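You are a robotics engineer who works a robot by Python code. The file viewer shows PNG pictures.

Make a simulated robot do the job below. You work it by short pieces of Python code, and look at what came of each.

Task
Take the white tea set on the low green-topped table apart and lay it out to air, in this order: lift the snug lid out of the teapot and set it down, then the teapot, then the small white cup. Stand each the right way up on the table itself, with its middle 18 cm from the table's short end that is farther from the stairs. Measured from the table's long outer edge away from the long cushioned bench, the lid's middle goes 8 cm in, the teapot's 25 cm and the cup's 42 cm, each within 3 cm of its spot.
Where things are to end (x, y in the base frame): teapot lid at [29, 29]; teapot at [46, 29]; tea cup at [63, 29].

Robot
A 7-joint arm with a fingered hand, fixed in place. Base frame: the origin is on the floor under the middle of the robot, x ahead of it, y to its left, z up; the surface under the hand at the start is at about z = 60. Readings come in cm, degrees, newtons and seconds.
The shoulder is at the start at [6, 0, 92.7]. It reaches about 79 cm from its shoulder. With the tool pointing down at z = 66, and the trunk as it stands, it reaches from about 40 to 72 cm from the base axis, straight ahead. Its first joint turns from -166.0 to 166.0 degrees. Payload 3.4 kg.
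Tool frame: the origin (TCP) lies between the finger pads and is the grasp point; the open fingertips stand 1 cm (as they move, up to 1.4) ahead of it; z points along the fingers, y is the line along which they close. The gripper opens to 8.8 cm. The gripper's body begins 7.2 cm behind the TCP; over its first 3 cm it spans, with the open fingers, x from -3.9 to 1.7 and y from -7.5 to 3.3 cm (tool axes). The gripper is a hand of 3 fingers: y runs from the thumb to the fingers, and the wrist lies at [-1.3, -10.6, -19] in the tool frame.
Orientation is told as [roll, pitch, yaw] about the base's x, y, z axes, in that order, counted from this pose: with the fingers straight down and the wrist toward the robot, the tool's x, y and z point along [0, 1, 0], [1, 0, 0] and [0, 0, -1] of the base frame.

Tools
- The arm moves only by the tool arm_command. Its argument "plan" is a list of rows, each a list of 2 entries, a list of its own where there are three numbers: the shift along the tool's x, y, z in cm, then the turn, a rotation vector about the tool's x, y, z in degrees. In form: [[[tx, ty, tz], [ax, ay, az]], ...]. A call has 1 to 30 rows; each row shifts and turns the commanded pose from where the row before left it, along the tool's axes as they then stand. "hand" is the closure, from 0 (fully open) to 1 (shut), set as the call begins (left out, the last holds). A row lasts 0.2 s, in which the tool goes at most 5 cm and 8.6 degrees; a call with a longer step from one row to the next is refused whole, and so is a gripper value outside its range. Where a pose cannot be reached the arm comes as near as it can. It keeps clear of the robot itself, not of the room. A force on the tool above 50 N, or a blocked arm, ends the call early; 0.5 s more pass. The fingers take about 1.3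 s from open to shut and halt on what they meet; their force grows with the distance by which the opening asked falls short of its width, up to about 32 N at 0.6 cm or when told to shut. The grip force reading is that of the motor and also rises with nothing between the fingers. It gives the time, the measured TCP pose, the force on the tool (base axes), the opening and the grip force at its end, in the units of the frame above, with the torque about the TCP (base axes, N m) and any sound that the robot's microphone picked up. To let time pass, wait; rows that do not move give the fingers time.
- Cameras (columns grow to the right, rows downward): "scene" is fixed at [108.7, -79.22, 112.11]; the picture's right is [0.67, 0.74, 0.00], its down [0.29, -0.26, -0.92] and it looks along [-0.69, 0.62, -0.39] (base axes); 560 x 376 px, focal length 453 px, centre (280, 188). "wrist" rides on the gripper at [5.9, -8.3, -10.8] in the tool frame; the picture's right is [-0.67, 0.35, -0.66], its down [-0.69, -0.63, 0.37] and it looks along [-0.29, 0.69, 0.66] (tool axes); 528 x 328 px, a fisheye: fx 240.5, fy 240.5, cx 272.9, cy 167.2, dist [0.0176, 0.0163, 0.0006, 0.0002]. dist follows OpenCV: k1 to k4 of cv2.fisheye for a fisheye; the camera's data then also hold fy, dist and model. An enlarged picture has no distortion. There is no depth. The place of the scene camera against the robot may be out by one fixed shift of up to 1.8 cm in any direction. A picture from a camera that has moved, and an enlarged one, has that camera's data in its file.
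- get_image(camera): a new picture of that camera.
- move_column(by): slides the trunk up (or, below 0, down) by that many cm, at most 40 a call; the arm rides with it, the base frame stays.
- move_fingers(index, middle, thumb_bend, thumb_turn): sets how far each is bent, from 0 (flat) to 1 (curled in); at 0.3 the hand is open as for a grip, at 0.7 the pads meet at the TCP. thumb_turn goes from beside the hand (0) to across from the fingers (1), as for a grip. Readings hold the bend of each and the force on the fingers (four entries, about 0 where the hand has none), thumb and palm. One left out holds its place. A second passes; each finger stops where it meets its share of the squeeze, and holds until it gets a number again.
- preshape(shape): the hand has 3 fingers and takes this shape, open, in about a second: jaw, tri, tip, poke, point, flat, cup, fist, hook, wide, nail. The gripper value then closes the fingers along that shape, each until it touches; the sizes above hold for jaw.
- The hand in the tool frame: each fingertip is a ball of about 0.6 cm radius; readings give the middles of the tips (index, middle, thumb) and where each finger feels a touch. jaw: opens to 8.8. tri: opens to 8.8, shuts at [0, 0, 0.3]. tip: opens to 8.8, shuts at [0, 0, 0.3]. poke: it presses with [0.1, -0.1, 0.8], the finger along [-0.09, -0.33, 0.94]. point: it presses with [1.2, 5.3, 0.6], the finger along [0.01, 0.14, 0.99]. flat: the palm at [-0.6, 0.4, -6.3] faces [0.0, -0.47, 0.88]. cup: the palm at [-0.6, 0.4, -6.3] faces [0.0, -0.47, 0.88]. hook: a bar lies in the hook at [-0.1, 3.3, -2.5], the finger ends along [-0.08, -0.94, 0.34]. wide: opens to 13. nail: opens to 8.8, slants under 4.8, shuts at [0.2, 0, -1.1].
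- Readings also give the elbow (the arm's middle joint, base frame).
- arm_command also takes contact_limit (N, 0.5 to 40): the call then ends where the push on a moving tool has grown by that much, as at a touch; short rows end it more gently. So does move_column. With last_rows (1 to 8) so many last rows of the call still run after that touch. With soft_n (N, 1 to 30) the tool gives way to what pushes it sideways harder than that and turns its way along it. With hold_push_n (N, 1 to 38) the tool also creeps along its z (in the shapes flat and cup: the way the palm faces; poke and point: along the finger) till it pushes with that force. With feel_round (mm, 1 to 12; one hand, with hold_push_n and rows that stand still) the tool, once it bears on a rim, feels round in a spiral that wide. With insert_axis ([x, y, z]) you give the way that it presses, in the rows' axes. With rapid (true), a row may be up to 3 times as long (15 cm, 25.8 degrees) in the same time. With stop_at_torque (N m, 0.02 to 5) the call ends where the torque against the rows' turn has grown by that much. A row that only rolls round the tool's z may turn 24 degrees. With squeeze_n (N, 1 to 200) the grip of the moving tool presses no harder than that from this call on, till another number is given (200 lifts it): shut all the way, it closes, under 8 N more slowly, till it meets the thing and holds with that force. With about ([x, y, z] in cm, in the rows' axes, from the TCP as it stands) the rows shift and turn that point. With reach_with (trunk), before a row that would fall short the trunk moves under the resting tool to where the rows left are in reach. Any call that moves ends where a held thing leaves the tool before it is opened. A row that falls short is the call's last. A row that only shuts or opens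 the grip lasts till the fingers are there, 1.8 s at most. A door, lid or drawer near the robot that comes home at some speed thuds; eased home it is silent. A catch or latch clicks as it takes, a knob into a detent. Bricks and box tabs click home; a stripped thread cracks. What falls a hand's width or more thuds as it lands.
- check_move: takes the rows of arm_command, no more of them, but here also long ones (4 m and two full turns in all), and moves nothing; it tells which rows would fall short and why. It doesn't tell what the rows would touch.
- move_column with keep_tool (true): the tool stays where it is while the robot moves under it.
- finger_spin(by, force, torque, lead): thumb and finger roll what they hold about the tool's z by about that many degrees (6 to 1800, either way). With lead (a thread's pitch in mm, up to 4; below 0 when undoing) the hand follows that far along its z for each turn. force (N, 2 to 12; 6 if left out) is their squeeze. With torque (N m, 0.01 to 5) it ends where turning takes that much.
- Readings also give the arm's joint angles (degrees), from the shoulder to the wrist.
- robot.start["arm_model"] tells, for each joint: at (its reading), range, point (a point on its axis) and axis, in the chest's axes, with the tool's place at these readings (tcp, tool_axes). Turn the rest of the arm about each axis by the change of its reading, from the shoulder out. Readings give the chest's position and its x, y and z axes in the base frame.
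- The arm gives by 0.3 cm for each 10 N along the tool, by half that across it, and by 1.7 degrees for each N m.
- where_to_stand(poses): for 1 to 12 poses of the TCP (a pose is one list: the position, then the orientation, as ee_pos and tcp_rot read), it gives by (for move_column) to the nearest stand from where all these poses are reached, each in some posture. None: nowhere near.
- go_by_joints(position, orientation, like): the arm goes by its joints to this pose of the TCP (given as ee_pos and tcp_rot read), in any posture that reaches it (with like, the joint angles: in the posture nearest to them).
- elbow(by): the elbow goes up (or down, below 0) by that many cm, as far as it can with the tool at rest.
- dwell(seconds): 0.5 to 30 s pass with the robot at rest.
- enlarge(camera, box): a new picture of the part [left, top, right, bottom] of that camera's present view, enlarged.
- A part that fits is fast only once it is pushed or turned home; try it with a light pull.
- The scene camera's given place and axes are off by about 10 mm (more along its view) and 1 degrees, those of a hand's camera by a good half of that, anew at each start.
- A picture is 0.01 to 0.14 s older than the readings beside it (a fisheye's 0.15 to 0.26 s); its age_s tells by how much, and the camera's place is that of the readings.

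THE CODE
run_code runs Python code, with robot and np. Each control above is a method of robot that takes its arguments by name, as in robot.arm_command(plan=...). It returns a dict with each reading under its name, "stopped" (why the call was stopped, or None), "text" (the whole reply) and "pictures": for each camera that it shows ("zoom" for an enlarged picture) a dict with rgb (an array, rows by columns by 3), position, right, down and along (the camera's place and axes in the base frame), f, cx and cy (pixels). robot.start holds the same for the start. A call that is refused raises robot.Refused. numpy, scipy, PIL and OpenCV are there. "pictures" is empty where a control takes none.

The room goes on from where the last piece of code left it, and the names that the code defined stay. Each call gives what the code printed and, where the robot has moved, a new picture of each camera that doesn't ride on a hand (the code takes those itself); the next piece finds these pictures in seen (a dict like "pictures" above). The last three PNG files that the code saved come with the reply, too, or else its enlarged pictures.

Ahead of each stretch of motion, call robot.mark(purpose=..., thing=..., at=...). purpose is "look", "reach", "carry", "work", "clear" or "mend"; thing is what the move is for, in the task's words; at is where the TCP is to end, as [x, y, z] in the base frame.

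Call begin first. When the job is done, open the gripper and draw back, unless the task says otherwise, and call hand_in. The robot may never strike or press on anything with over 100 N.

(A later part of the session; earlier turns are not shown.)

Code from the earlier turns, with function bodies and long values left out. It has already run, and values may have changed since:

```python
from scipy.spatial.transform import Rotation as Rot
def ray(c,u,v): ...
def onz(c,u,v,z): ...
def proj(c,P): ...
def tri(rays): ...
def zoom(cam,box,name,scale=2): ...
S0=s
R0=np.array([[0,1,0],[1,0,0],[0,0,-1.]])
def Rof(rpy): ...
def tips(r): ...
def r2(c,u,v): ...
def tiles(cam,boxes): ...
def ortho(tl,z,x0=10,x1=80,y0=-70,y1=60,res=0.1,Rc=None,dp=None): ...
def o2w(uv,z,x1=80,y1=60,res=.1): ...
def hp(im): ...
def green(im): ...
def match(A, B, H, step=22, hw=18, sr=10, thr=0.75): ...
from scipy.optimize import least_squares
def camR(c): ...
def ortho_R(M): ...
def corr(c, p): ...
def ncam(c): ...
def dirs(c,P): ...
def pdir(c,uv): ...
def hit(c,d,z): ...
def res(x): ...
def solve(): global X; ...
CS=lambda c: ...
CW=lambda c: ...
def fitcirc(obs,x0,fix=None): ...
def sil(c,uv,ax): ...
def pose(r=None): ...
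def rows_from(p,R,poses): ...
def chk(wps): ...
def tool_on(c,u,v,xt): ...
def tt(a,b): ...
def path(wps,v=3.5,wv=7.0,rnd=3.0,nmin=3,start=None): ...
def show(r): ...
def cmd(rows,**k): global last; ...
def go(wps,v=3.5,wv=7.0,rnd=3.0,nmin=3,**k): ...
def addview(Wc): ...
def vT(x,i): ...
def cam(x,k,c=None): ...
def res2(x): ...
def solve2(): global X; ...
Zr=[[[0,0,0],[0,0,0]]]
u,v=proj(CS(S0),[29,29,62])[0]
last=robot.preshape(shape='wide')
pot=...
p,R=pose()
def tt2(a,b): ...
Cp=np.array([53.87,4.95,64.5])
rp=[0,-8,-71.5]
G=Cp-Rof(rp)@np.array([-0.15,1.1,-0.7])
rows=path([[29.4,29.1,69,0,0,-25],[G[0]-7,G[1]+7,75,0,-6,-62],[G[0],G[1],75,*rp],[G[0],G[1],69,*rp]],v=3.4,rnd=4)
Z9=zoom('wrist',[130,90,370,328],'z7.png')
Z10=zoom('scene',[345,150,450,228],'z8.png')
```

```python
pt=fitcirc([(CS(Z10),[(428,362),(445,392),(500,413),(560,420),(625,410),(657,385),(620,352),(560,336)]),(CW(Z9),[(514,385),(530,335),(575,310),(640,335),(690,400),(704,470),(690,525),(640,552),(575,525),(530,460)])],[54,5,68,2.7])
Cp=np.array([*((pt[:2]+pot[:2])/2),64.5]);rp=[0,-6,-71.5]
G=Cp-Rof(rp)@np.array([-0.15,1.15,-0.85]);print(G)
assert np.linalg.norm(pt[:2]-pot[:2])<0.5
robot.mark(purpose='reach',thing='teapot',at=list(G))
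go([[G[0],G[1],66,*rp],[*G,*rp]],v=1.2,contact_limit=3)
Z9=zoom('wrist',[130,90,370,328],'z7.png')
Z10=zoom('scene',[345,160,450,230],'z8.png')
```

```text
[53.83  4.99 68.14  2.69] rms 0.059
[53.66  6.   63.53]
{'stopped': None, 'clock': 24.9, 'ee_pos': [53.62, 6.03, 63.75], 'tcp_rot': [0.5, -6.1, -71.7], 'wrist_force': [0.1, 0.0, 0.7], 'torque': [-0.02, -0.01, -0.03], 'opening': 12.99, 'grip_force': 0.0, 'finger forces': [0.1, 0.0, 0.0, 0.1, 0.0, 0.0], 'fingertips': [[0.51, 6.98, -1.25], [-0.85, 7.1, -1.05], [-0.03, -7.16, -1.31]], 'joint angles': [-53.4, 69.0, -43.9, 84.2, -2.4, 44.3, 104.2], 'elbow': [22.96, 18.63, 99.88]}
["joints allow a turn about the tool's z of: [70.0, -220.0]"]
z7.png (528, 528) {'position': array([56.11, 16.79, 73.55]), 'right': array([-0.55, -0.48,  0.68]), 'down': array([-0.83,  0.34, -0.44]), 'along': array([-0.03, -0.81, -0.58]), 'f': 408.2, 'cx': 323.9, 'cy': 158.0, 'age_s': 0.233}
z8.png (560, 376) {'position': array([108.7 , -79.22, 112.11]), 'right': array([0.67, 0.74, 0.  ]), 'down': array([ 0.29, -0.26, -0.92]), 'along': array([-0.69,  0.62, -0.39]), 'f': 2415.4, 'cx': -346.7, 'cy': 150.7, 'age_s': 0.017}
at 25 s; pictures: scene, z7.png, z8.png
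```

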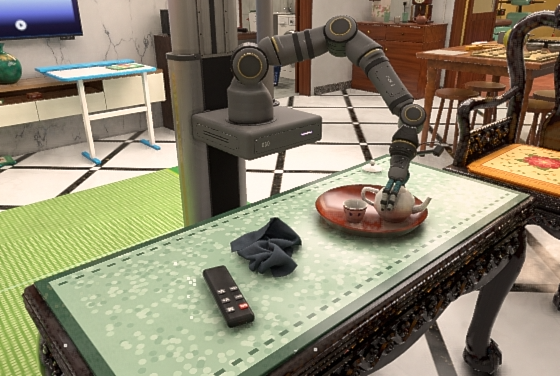

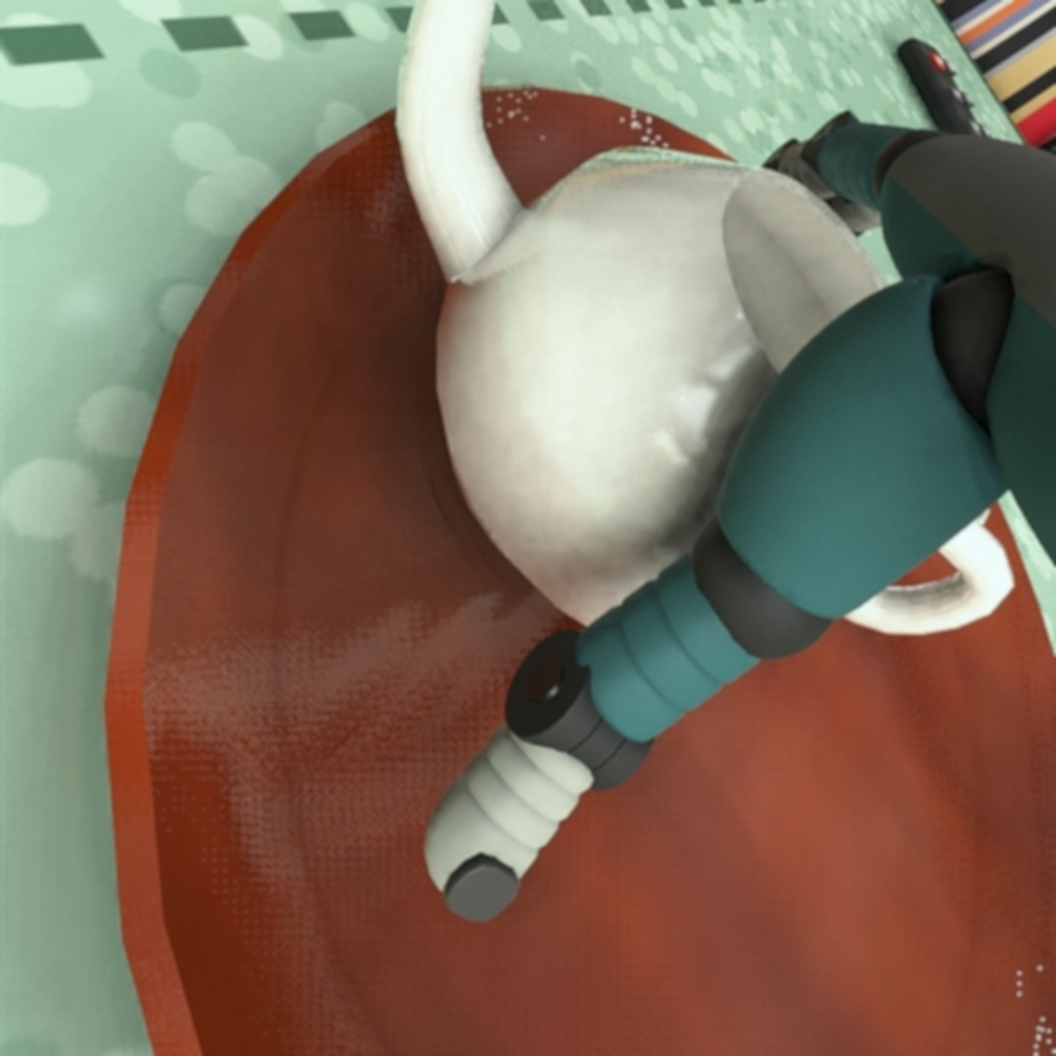

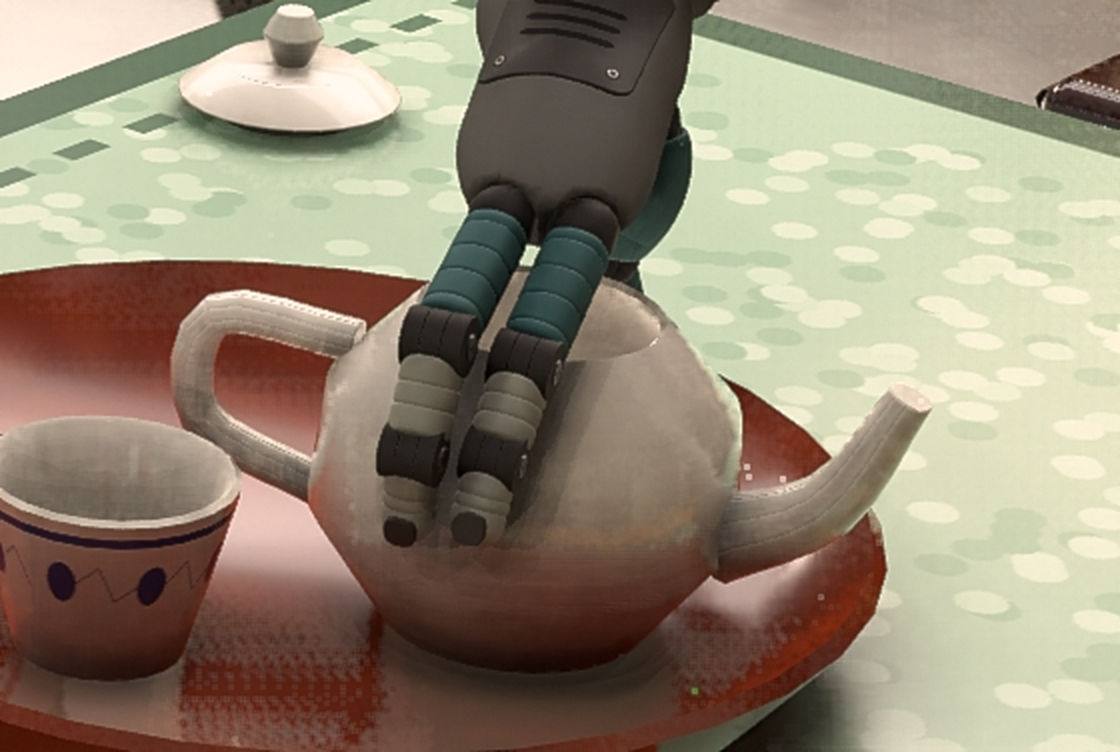

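```python
robot.mark(purpose='reach',thing='teapot',at=list(G))
cmd([[[0,0,0.2],[0,0,0]]]+Zr*6,hand=1.0,squeeze_n=22)
Z9=zoom('wrist',[130,90,370,328],'z7.png')
Z10=zoom('scene',[345,160,450,230],'z8.png')
```

```text
{'stopped': None, 'clock': 26.7, 'ee_pos': [53.64, 5.98, 63.58], 'tcp_rot': [0.5, -6.1, -71.7], 'wrist_force': [0.7, -1.2, 0.6], 'torque': [-0.01, -0.04, -0.02], 'opening': 11.24, 'grip_force': 0.1, 'finger forces': [0.4, 0.5, 0.0, 0.0, 0.0, 0.0], 'fingertips': [[0.48, 6.72, -0.92], [-0.85, 6.07, -0.17], [0.0, -5.75, -0.32]], 'joint angles': [-53.2, 69.4, -43.8, 83.9, -2.3, 44.3, 104.4], 'elbow': [22.79, 18.64, 99.55]}
['mean force: [0.11, -0.96, 0.89]', 'touch: [[0.84, 4.1, -4.23], [-0.96, 5.48, -0.16], -]', "joints allow a turn about the tool's z of: [70.0, -220.0]"]
z7.png (528, 528) {'position': array([56.01, 16.82, 73.28]), 'right': array([-0.55, -0.48,  0.68]), 'down': array([-0.83,  0.34, -0.44]), 'along': array([-0.03, -0.81, -0.59]), 'f': 408.2, 'cx': 323.9, 'cy': 158.0, 'age_s': 0.251}
z8.png (560, 376) {'position': array([108.7 , -79.22, 112.11]), 'right': array([0.67, 0.74, 0.  ]), 'down': array([ 0.29, -0.26, -0.92]), 'along': array([-0.69,  0.62, -0.39]), 'f': 2415.4, 'cx': -346.7, 'cy': 150.7, 'age_s': 0.039}
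at 28 s; pictures: scene, z7.png, z8.png
```

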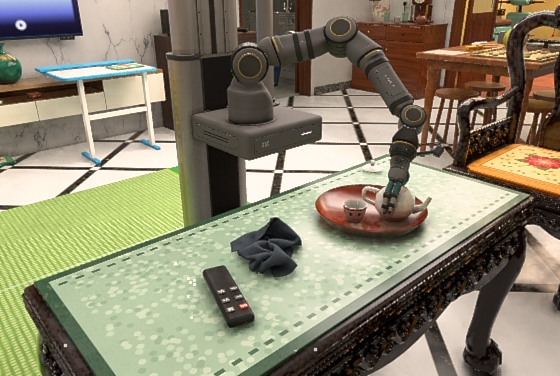

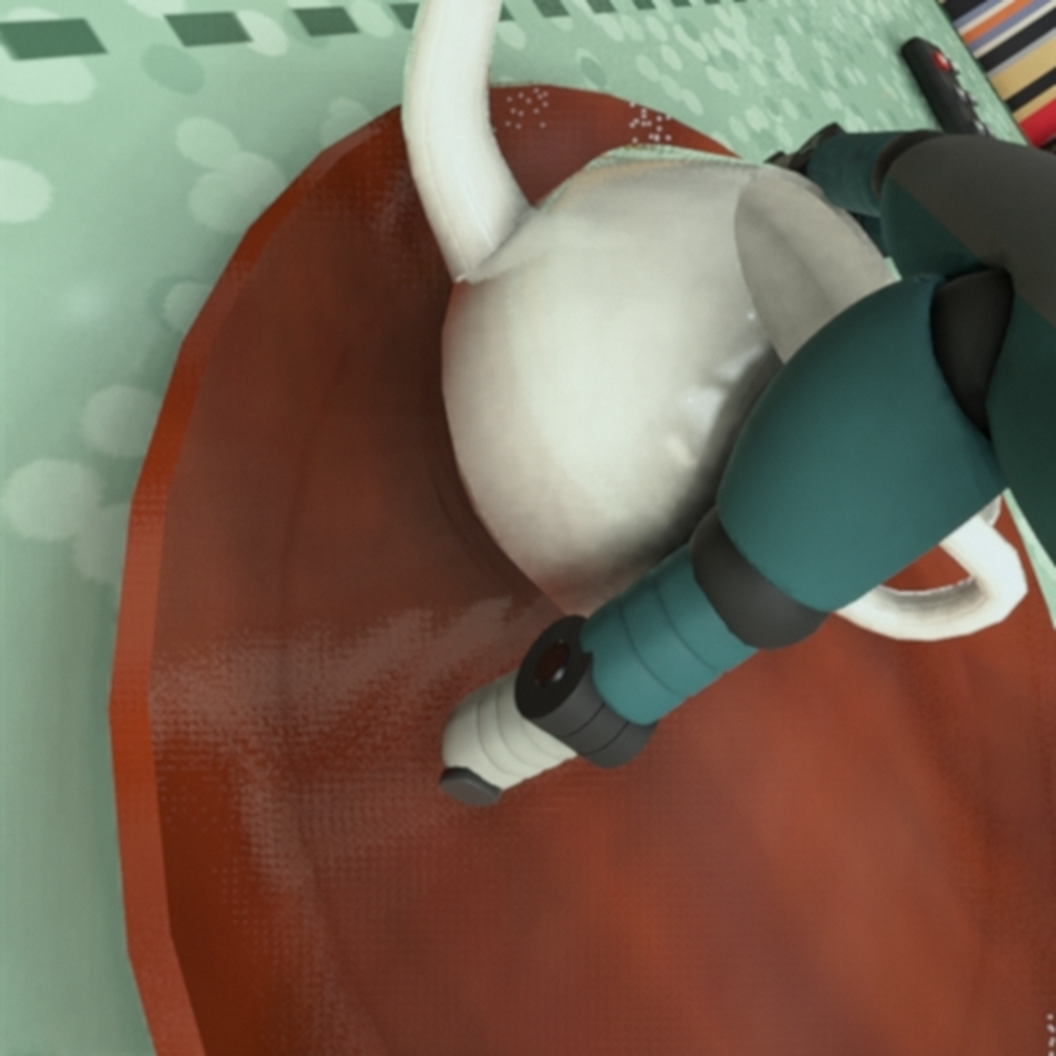

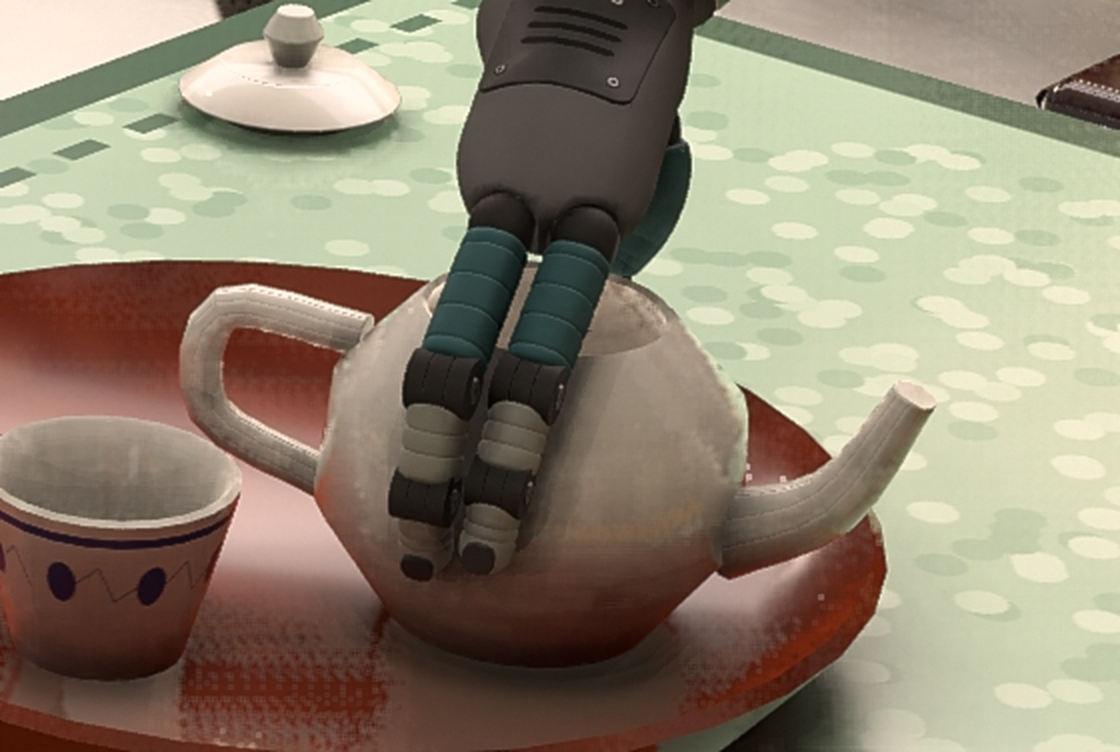

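```python
last=robot.dwell(seconds=0.6);show(last)
Z9=zoom('wrist',[130,90,370,328],'z7.png')
Z10=zoom('scene',[345,160,450,230],'z8.png')
```

```text
{'stopped': None, 'clock': 28.2, 'ee_pos': [53.76, 5.95, 63.48], 'tcp_rot': [0.7, -6.5, -71.9], 'wrist_force': [0.4, -2.7, 3.8], 'torque': [-0.2, -0.1, -0.03], 'opening': 10.13, 'grip_force': 21.8, 'finger forces': [11.0, 6.4, 0.0, 0.0, 14.0, 0.1], 'fingertips': [[0.49, 5.54, -0.32], [-0.87, 5.22, 0.14], [0.13, -4.28, 0.23]], 'joint angles': [-53.4, 69.5, -44.0, 84.0, -2.5, 44.3, 104.6], 'elbow': [22.89, 19.0, 99.24]}
['mean force: [-0.1, -1.88, 3.22]', 'touch: [[0.56, 4.98, -1.97], [-0.9, 4.98, 0.05], [0.07, -4.02, -0.27]]']
z7.png (528, 528) {'position': array([56.1 , 16.93, 73.32]), 'right': array([-0.56, -0.47,  0.68]), 'down': array([-0.83,  0.34, -0.44]), 'along': array([-0.03, -0.81, -0.58]), 'f': 408.2, 'cx': 323.9, 'cy': 158.0, 'age_s': 0.256}
z8.png (560, 376) {'position': array([108.7 , -79.22, 112.11]), 'right': array([0.67, 0.74, 0.  ]), 'down': array([ 0.29, -0.26, -0.92]), 'along': array([-0.69,  0.62, -0.39]), 'f': 2415.4, 'cx': -346.7, 'cy': 150.7, 'age_s': 0.041}
at 28 s; pictures: scene, z7.png, z8.png
```

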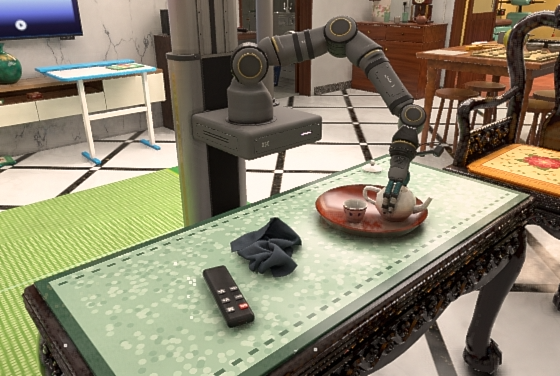

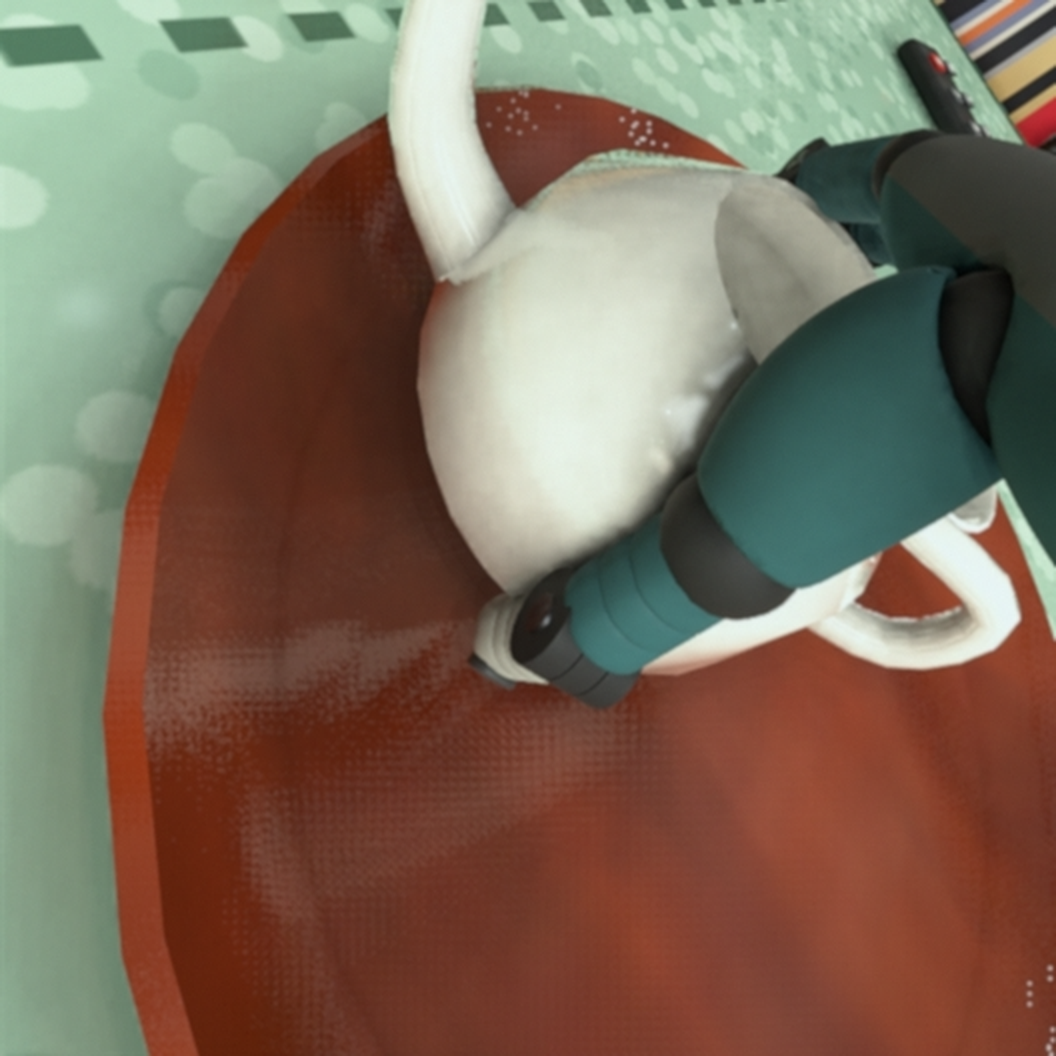

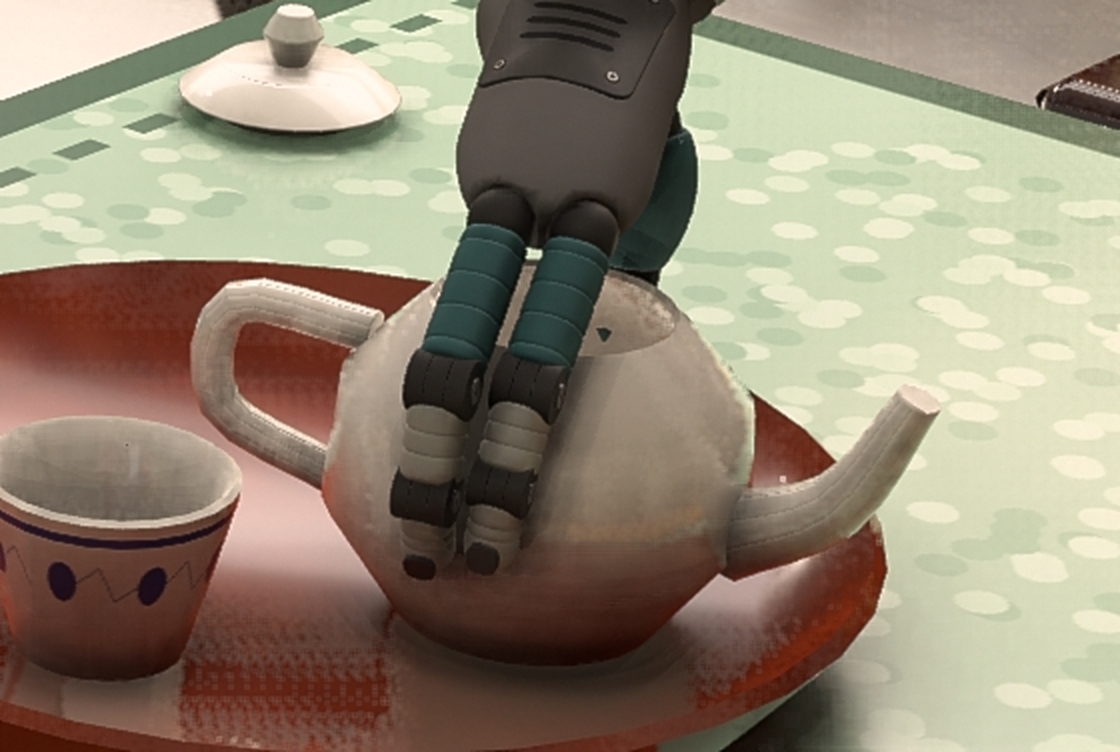

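```python
p0,Rg=pose();print(p0)
robot.mark(purpose='carry',thing='teapot',at=[p0[0],p0[1],68.5])
cmd([[list(Rg.T@np.array([0,0,d])),[0,0,0]] for d in (.3,.5,.8,1,1,.9,.5)])
Z9=zoom('wrist',[130,90,370,328],'z7.png')
Z10=zoom('scene',[345,150,450,220],'z8.png')
```

```text
[53.76  5.95 63.48]
{'stopped': None, 'clock': 30.1, 'ee_pos': [53.7, 5.84, 68.24], 'tcp_rot': [0.4, -6.1, -71.7], 'wrist_force': [-0.4, -0.3, -1.9], 'torque': [0.02, 0.03, 0.04], 'opening': 8.57, 'grip_force': 21.8, 'finger forces': [20.3, 11.2, 0.1, 0.0, 33.5, 0.0], 'fingertips': [[0.6, 5.63, -0.11], [-0.83, 4.95, 0.23], [-0.03, -4.68, 0.22]], 'joint angles': [-54.9, 62.3, -46.3, 87.2, -3.9, 47.0, 101.2], 'elbow': [21.95, 18.41, 102.67]}
['touch: [[0.52, 4.88, -1.53], [-0.92, 4.7, 0.27], [0.24, -3.52, -2.75]]', "joints allow a turn about the tool's z of: [80.0, -230.0]"]
z7.png (528, 528) {'position': array([56.16, 16.72, 78.19]), 'right': array([-0.55, -0.47,  0.68]), 'down': array([-0.83,  0.34, -0.44]), 'along': array([-0.03, -0.81, -0.59]), 'f': 408.2, 'cx': 323.9, 'cy': 158.0, 'age_s': 0.231}
z8.png (560, 376) {'position': array([108.7 , -79.22, 112.11]), 'right': array([0.67, 0.74, 0.  ]), 'down': array([ 0.29, -0.26, -0.92]), 'along': array([-0.69,  0.62, -0.39]), 'f': 2415.4, 'cx': -346.7, 'cy': 204.0, 'age_s': 0.049}
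at 30 s; pictures: scene, z7.png, z8.png
```

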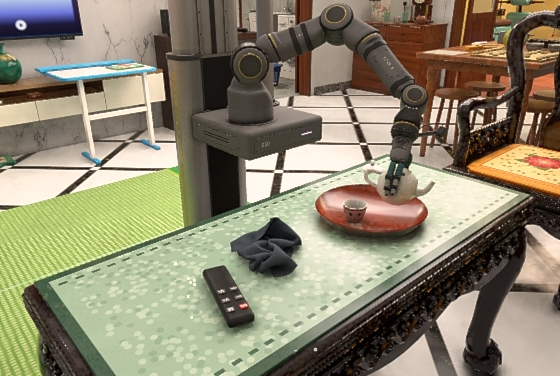

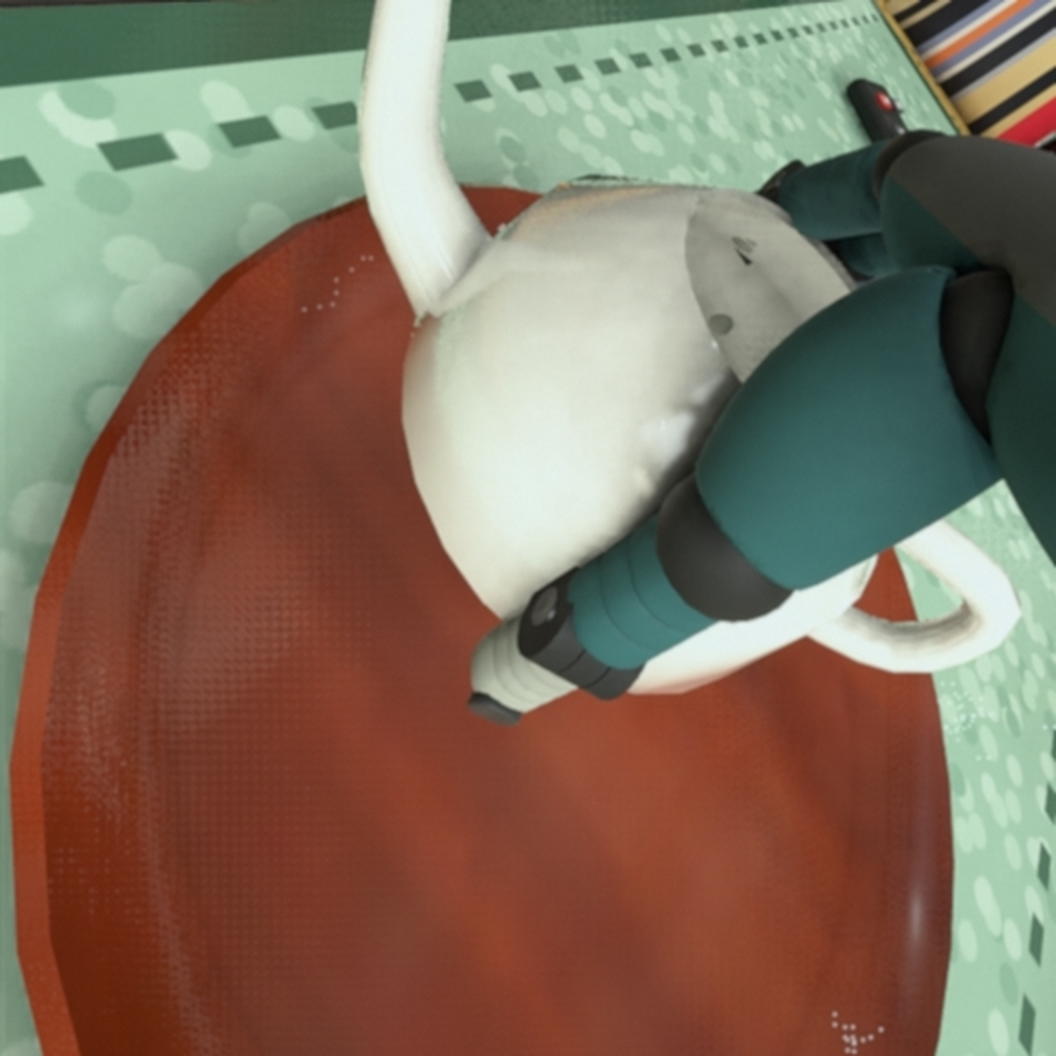

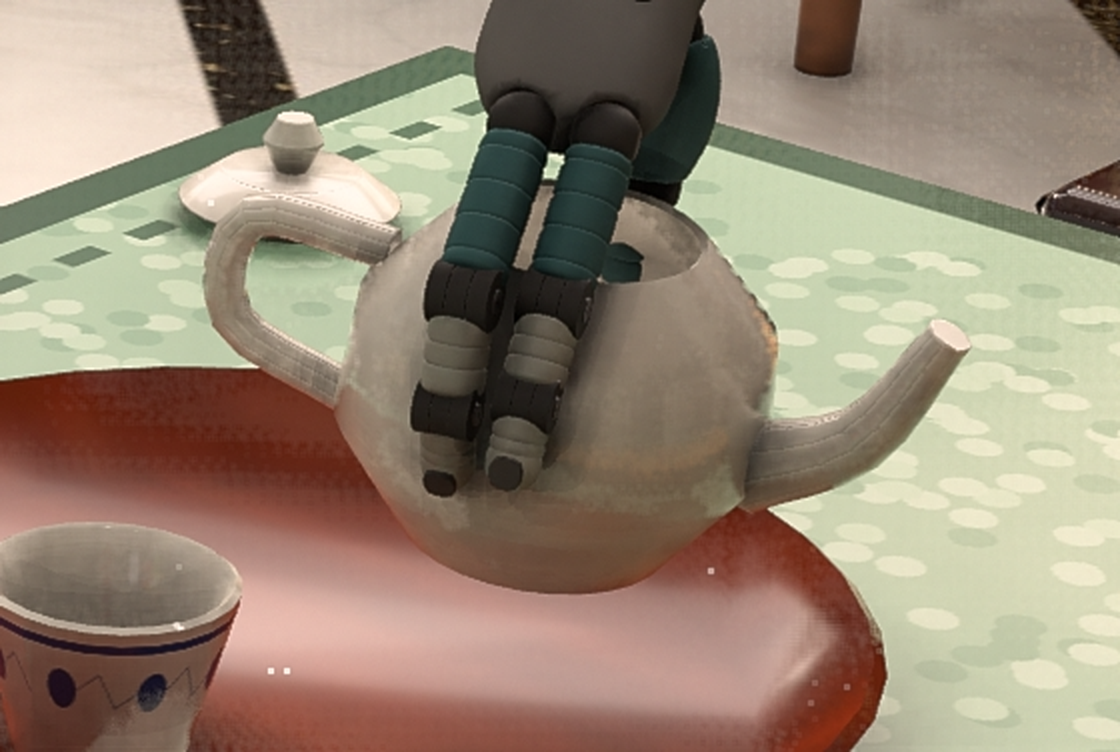

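```python
def fitpose(obs,x0):
    # obs: (cam, pixels(2x), height above pot centre, radius)
    def rr(q):
        n=Rot.from_rotvec([q[3],q[4],0],degrees=True).apply([0,0,1]);out=[]
        for c,uv,h,r in obs:
            D=pdir(c,np.array(uv)/2)@camR(c).T;c0=q[:3]+h*n
            P=c['position']+D*(((c0-c['position'])@n)/(D@n))[:,None]
            out.append(np.linalg.norm(P-c0,axis=1)-r)
        return np.concatenate(out)
    f=least_squares(rr,x0);print(f.x,'rms',np.sqrt(np.mean(f.fun**2)));return f.x
q=fitpose([(CS(Z10),[(680,212),(711,243),(690,270),(620,283),(545,180),(640,194)],3.68,2.66),
 (CW(Z9),[(684,250),(697,203),(735,189),(780,205),(698,315),(735,375),(850,285)],3.68,2.66),
 (CS(Z10),[(440,562),(500,585),(570,594),(630,587),(665,565)],-3.72,2.97)],[54,5.5,68.7,0,0])
p,R=pose();cin=R.T@(q[:3]-p);print('centre in tool',cin)
```

```text
[53.83  5.45 68.89  1.36  3.75] rms 0.0731657759362947
centre in tool [ 0.    0.48 -0.61]
at 30 s; pictures: none, as the robot has not moved
```

```python
Rn=Rot.from_euler('z',25,degrees=True).as_matrix()@Rot.from_rotvec([-q[3],-q[4],0],degrees=True).as_matrix()@R
rpn=Rot.from_matrix(Rn@R0.T).as_euler('xyz',degrees=True)
tg=np.array([46,29,63.7])-Rn@cin;print(rpn,tg)
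robot.mark(purpose='carry',thing='teapot',at=list(tg))
rows=path([[tg[0],tg[1],69.0,*rpn],[tg[0],tg[1],tg[2]+1.3,*rpn]],v=2.6,rnd=3)
print(len(rows),robot.check_move(plan=rows)['text'])
cmd(rows)
Z9=zoom('wrist',[130,90,370,328],'z7.png')
u,v=proj(CS(S0),[46,29,64])[0];print(u,v)
Z10=zoom('scene',[int(u-48),int(v-36),int(u+48),int(v+28)],'z8.png')
```

```text
[  3.57  -8.56 -47.1 ] [45.76 29.3  63.03]
13 every row is in reach
fingertips at the last pose, as now bent (base frame): [[49.9, 25.8, 65.5], [48.4, 25.2, 64.9], [42.6, 32.7, 63.7]]
{'stopped': None, 'clock': 33.1, 'ee_pos': [45.7, 29.44, 64.6], 'tcp_rot': [3.4, -8.2, -47.0], 'wrist_force': [-1.0, 0.4, -2.3], 'torque': [-0.03, -0.03, 0.03], 'opening': 8.65, 'grip_force': 22.3, 'finger forces': [17.5, 12.1, 0.0, 0.0, 30.5, 0.0], 'fingertips': [[0.48, 5.63, -0.21], [-0.92, 5.09, 0.29], [0.06, -4.48, 0.25]], 'joint angles': [-80.4, 69.3, -41.8, 79.5, -7.5, 48.9, 112.3], 'elbow': [12.43, 24.37, 99.59]}
['touch: [[0.57, 4.98, -1.48], [-0.88, 4.84, 0.22], [0.12, -3.52, -2.68]]', "joints allow a turn about the tool's z of: [60.0, -220.0]"]
z7.png (528, 528) {'position': array([42.64, 40.26, 74.39]), 'right': array([-0.34, -0.67,  0.66]), 'down': array([-0.87, -0.04, -0.49]), 'along': array([ 0.36, -0.74, -0.57]), 'f': 408.2, 'cx': 323.9, 'cy': 158.0, 'age_s': 0.251}
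420.9482718390182 171.7248058101775
z8.png (560, 376) {'position': array([108.7 , -79.22, 112.11]), 'right': array([0.67, 0.74, 0.  ]), 'down': array([ 0.29, -0.26, -0.92]), 'along': array([-0.69,  0.62, -0.39]), 'f': 2641.9, 'cx': -536.7, 'cy': 310.5, 'age_s': 0.036}
at 33 s; pictures: scene, z7.png, z8.png
```

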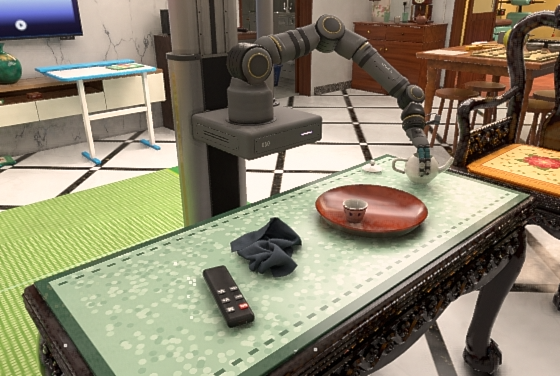

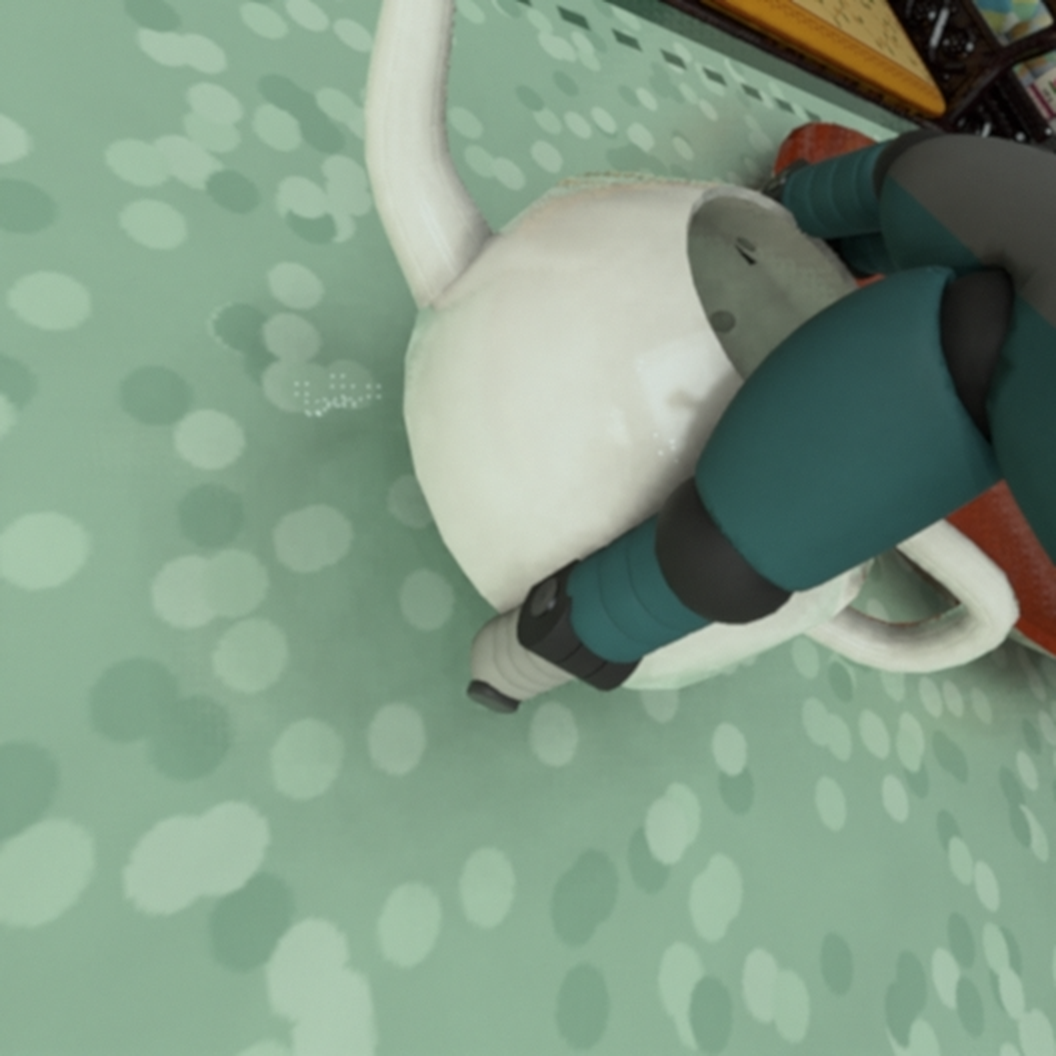

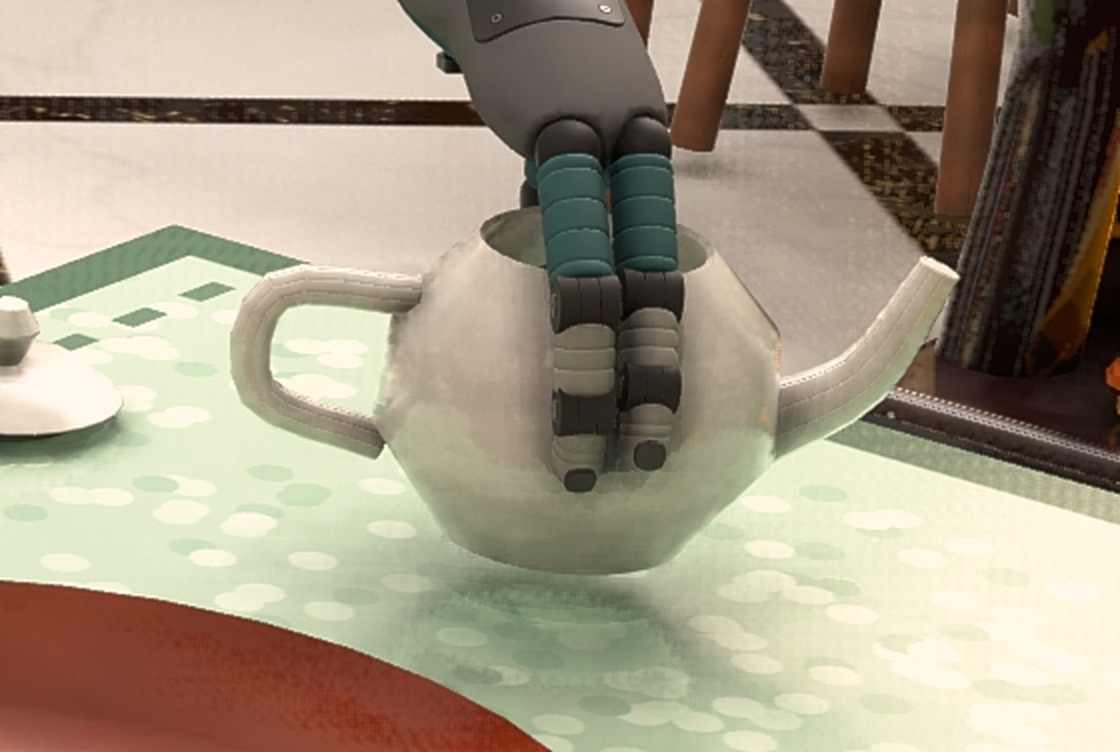

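```python
p,R=pose()
robot.mark(purpose='carry',thing='teapot',at=list(tg))
cmd([[list(R.T@np.array([0,0,-d])),[0,0,0]] for d in (.35,.35,.3,.2,.15,.15,.15,.15,.15,.15,.15,.15)],contact_limit=4)
Z9=zoom('wrist',[130,90,370,328],'z7.png')
Z10=zoom('scene',[int(u-48),int(v-36),int(u+48),int(v+28)],'z8.png')
```

```text
{'stopped': "stopped in row 9: the force on the tool changed by as much as was asked; the commanded pose now lies on the row's line, as far along as the tool got", 'clock': 35.5, 'ee_pos': [45.62, 29.58, 63.08], 'tcp_rot': [3.5, -8.3, -47.0], 'wrist_force': [-0.5, -0.9, -0.7], 'torque': [0.02, -0.03, -0.03], 'opening': 8.68, 'grip_force': 21.9, 'finger forces': [16.7, 12.0, 0.0, 0.0, 28.9, 0.1], 'fingertips': [[0.48, 5.63, -0.21], [-0.9, 5.08, 0.16], [0.06, -4.48, 0.25]], 'joint angles': [-79.7, 71.8, -41.1, 77.6, -7.1, 48.6, 113.2], 'elbow': [12.56, 24.54, 98.24]}
['touch: [[0.59, 5.02, -1.64], [-0.89, 4.81, 0.23], [0.1, -3.54, -2.57]]', "joints allow a turn about the tool's z of: [60.0, -220.0]", "stopped in row 9: the force on the tool changed by as much as was asked; the commanded pose now lies on the row's line, as far along as the tool got"]
z7.png (528, 528) {'position': array([42.79, 40.33, 72.84]), 'right': array([-0.34, -0.67,  0.66]), 'down': array([-0.87, -0.04, -0.49]), 'along': array([ 0.36, -0.74, -0.57]), 'f': 408.2, 'cx': 323.9, 'cy': 158.0, 'age_s': 0.244}
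z8.png (560, 376) {'position': array([108.7 , -79.22, 112.11]), 'right': array([0.67, 0.74, 0.  ]), 'down': array([ 0.29, -0.26, -0.92]), 'along': array([-0.69,  0.62, -0.39]), 'f': 2641.9, 'cx': -536.7, 'cy': 310.5, 'age_s': 0.029}
at 35 s; pictures: scene, z7.png, z8.png
```

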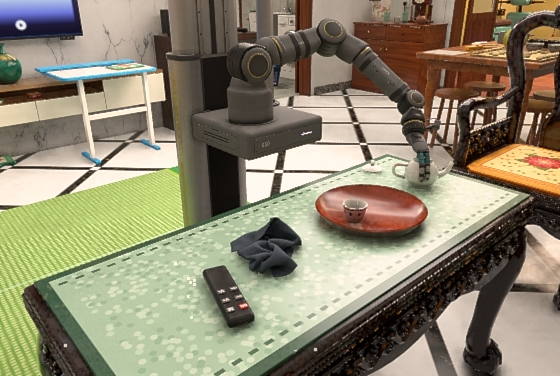

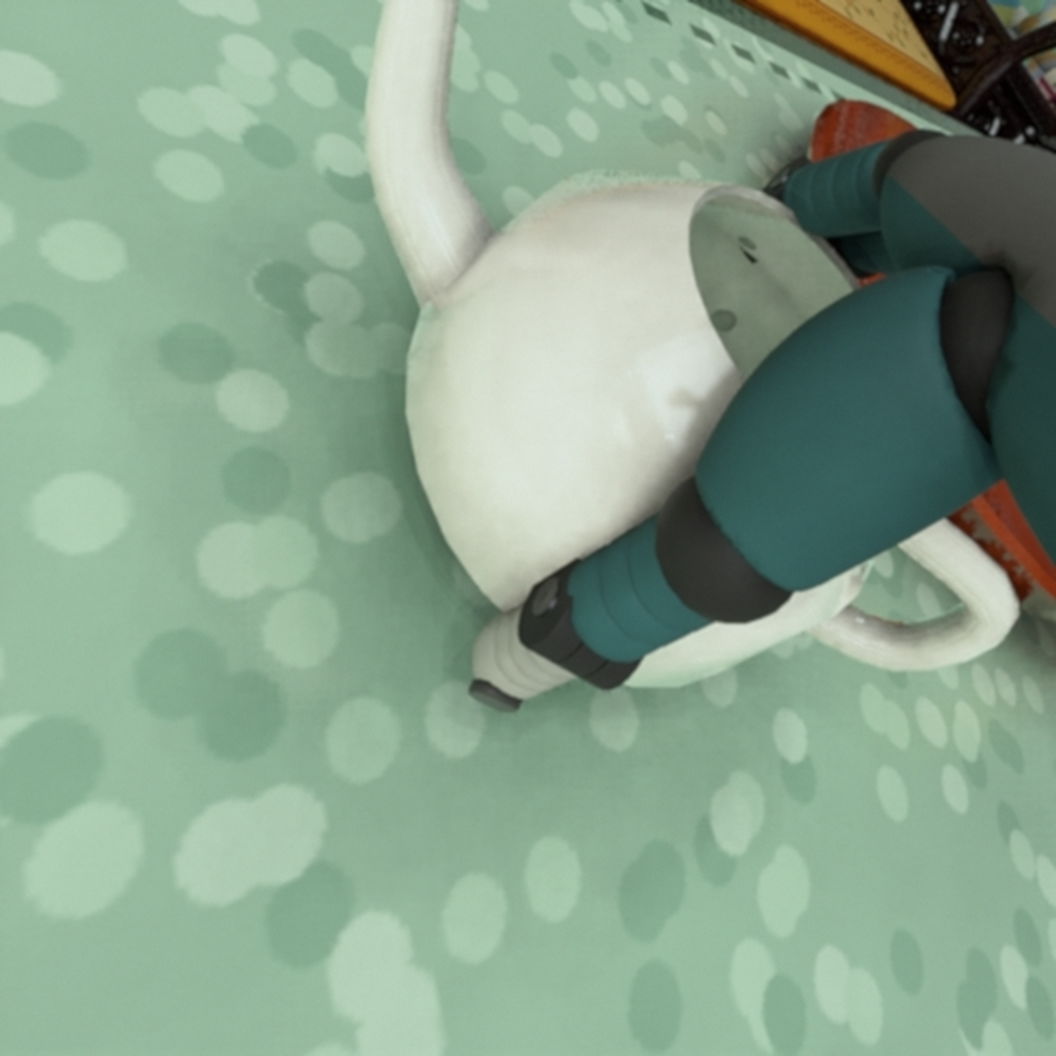

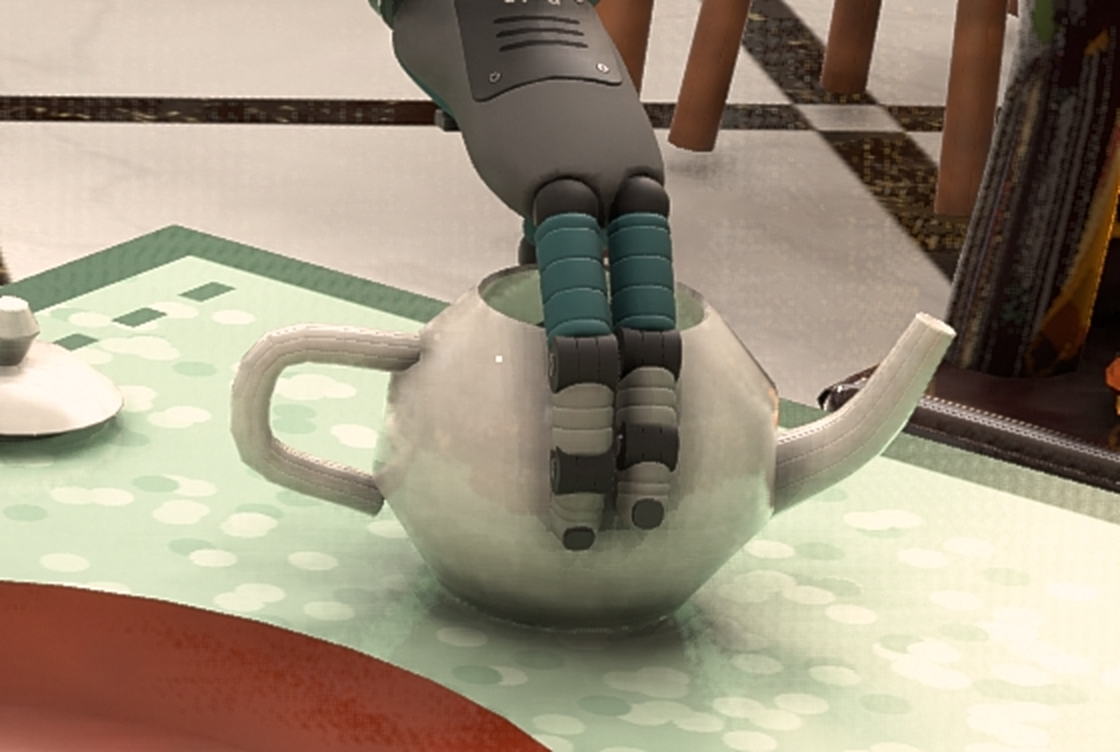

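```python
p,R=pose()
robot.mark(purpose='clear',thing='teapot',at=[p[0],p[1],71.5])
cmd(Zr*4,hand=0.0)
assert last['opening']>11.5
e=last['tcp_rot']
Gc=np.array([48.42,-2.89,64.3])-Rof([0,0,-15])@np.array([-0.15,0,0]);print(Gc)
chk([[p[0],p[1],72,*e],[Gc[0],Gc[1],72,0,0,-15],[*Gc,0,0,-15],[Gc[0],Gc[1],70,0,0,-15],[63,15,70,0,0,10],[63,29,70,0,0,20],[63,29,63.4,0,0,20]])
Z10=zoom('scene',[int(u-48),int(v-36),int(u+48),int(v+28)],'z8.png')
```

```text
{'stopped': None, 'clock': 37.6, 'ee_pos': [45.62, 29.6, 63.1], 'tcp_rot': [3.5, -8.3, -47.0], 'wrist_force': [-1.3, -0.6, 0.4], 'torque': [0.03, 0.01, 0.01], 'opening': 12.99, 'grip_force': 0.3, 'finger forces': [0.0, 0.1, 0.1, 0.0, 0.0, 0.0], 'fingertips': [[0.52, 7.12, -1.33], [-0.96, 7.13, -1.08], [0.07, -7.16, -1.29]], 'joint angles': [-79.6, 71.8, -41.1, 77.6, -7.1, 48.6, 113.2], 'elbow': [12.56, 24.54, 98.24]}
['mean force: [-0.2, -0.14, 0.01]', "joints allow a turn about the tool's z of: [60.0, -220.0]"]
[48.46 -2.75 64.3 ]
every row is in reach
fingertips at the last pose, as now bent (base frame): [[69.5, 31.7, 64.7], [70.1, 30.3, 64.5], [56.4, 26.4, 64.7]]
z8.png (560, 376) {'position': array([108.7 , -79.22, 112.11]), 'right': array([0.67, 0.74, 0.  ]), 'down': array([ 0.29, -0.26, -0.92]), 'along': array([-0.69,  0.62, -0.39]), 'f': 2641.9, 'cx': -536.7, 'cy': 310.5, 'age_s': 0.021}
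at 38 s; pictures: scene, z8.png
```

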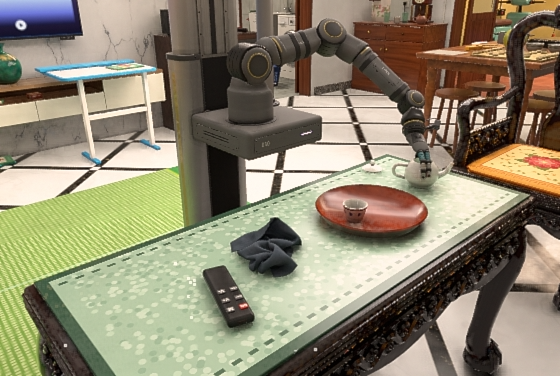

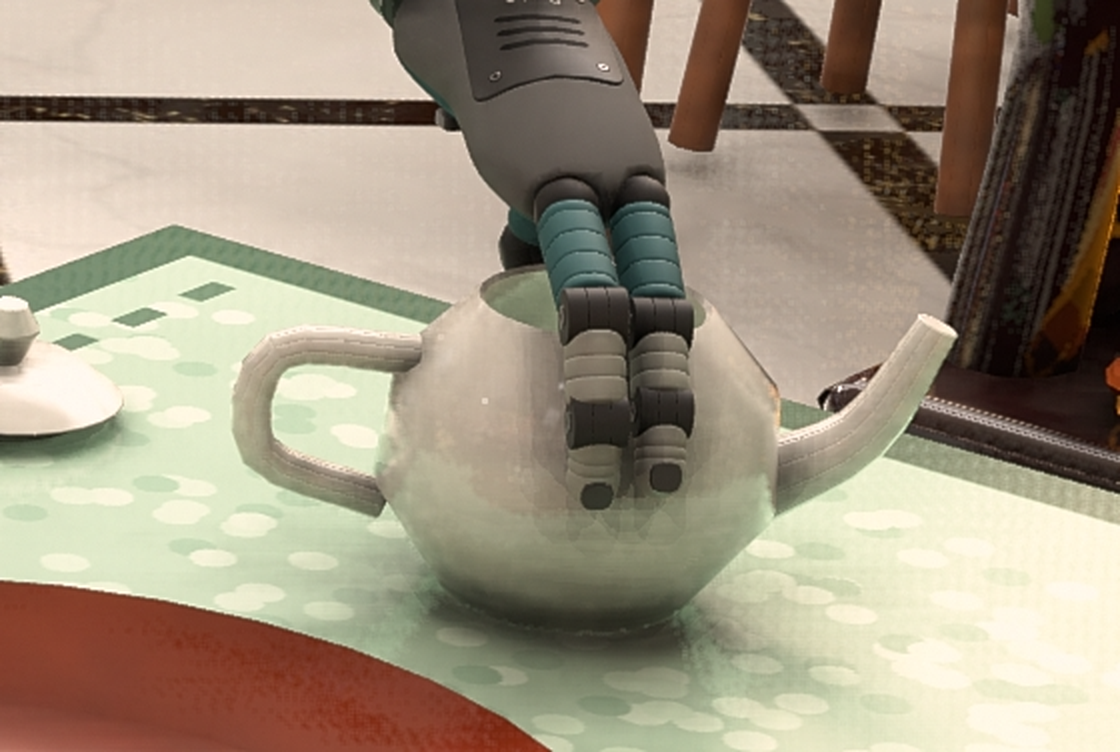

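```python
robot.mark(purpose='reach',thing='tea cup',at=list(Gc))
rows=path([[p[0],p[1],72,*e],[Gc[0],Gc[1],72,0,0,-15],[Gc[0],Gc[1],67.5,0,0,-15]],v=3.3,rnd=3)
print(len(rows),robot.check_move(plan=rows)['text'])
cmd(rows)
Z9=zoom('wrist',[150,110,330,290],'z7.png')
Z10=zoom('scene',[315,165,405,230],'z8.png')
print(tips(last),proj(CS(Z10),tips(last))*2,proj(CW(Z9),tips(last))*2)
```

```text
16 every row is in reach
fingertips at the last pose, as now bent (base frame): [[55.5, -4.3, 68.8], [55.1, -5.7, 68.6], [41.7, -1.1, 68.7]]
{'stopped': None, 'clock': 41.4, 'ee_pos': [48.6, -2.97, 67.35], 'tcp_rot': [0.0, -0.3, -15.0], 'wrist_force': [-0.8, 0.3, 0.4], 'torque': [0.01, -0.03, -0.01], 'opening': 12.99, 'grip_force': 0.0, 'finger forces': [0.1, 0.0, 0.1, 0.1, 0.0, 0.1], 'fingertips': [[0.52, 7.12, -1.33], [-0.96, 7.13, -1.08], [0.07, -7.16, -1.29]], 'joint angles': [-38.2, 40.5, -43.1, 125.3, -39.8, -16.9, 68.4], 'elbow': [22.22, 9.65, 110.48]}
["joints allow a turn about the tool's z of: [180.0, -350.0]"]
z7.png (528, 528) {'position': array([42.12,  4.86, 77.99]), 'right': array([ 0.16, -0.74,  0.66]), 'down': array([-0.78, -0.5 , -0.37]), 'along': array([ 0.6 , -0.46, -0.66]), 'f': 603.1, 'cx': 368.7, 'cy': 159.3, 'age_s': 0.236}
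z8.png (560, 376) {'position': array([108.7 , -79.22, 112.11]), 'right': array([0.67, 0.74, 0.  ]), 'down': array([ 0.29, -0.26, -0.92]), 'along': array([-0.69,  0.62, -0.39]), 'f': 2619.8, 'cx': -182.8, 'cy': 133.0, 'age_s': 0.021}
[[55.61 -4.31 68.72]
 [55.23 -5.74 68.47]
 [41.7  -1.05 68.6 ]] [[766.65 407.89]
 [702.89 435.44]
 [323.24 167.83]] [[ 901.52  138.57]
 [ 946.68  209.59]
 [ 477.43 1106.09]]
at 41 s; pictures: scene, z7.png, z8.png
```

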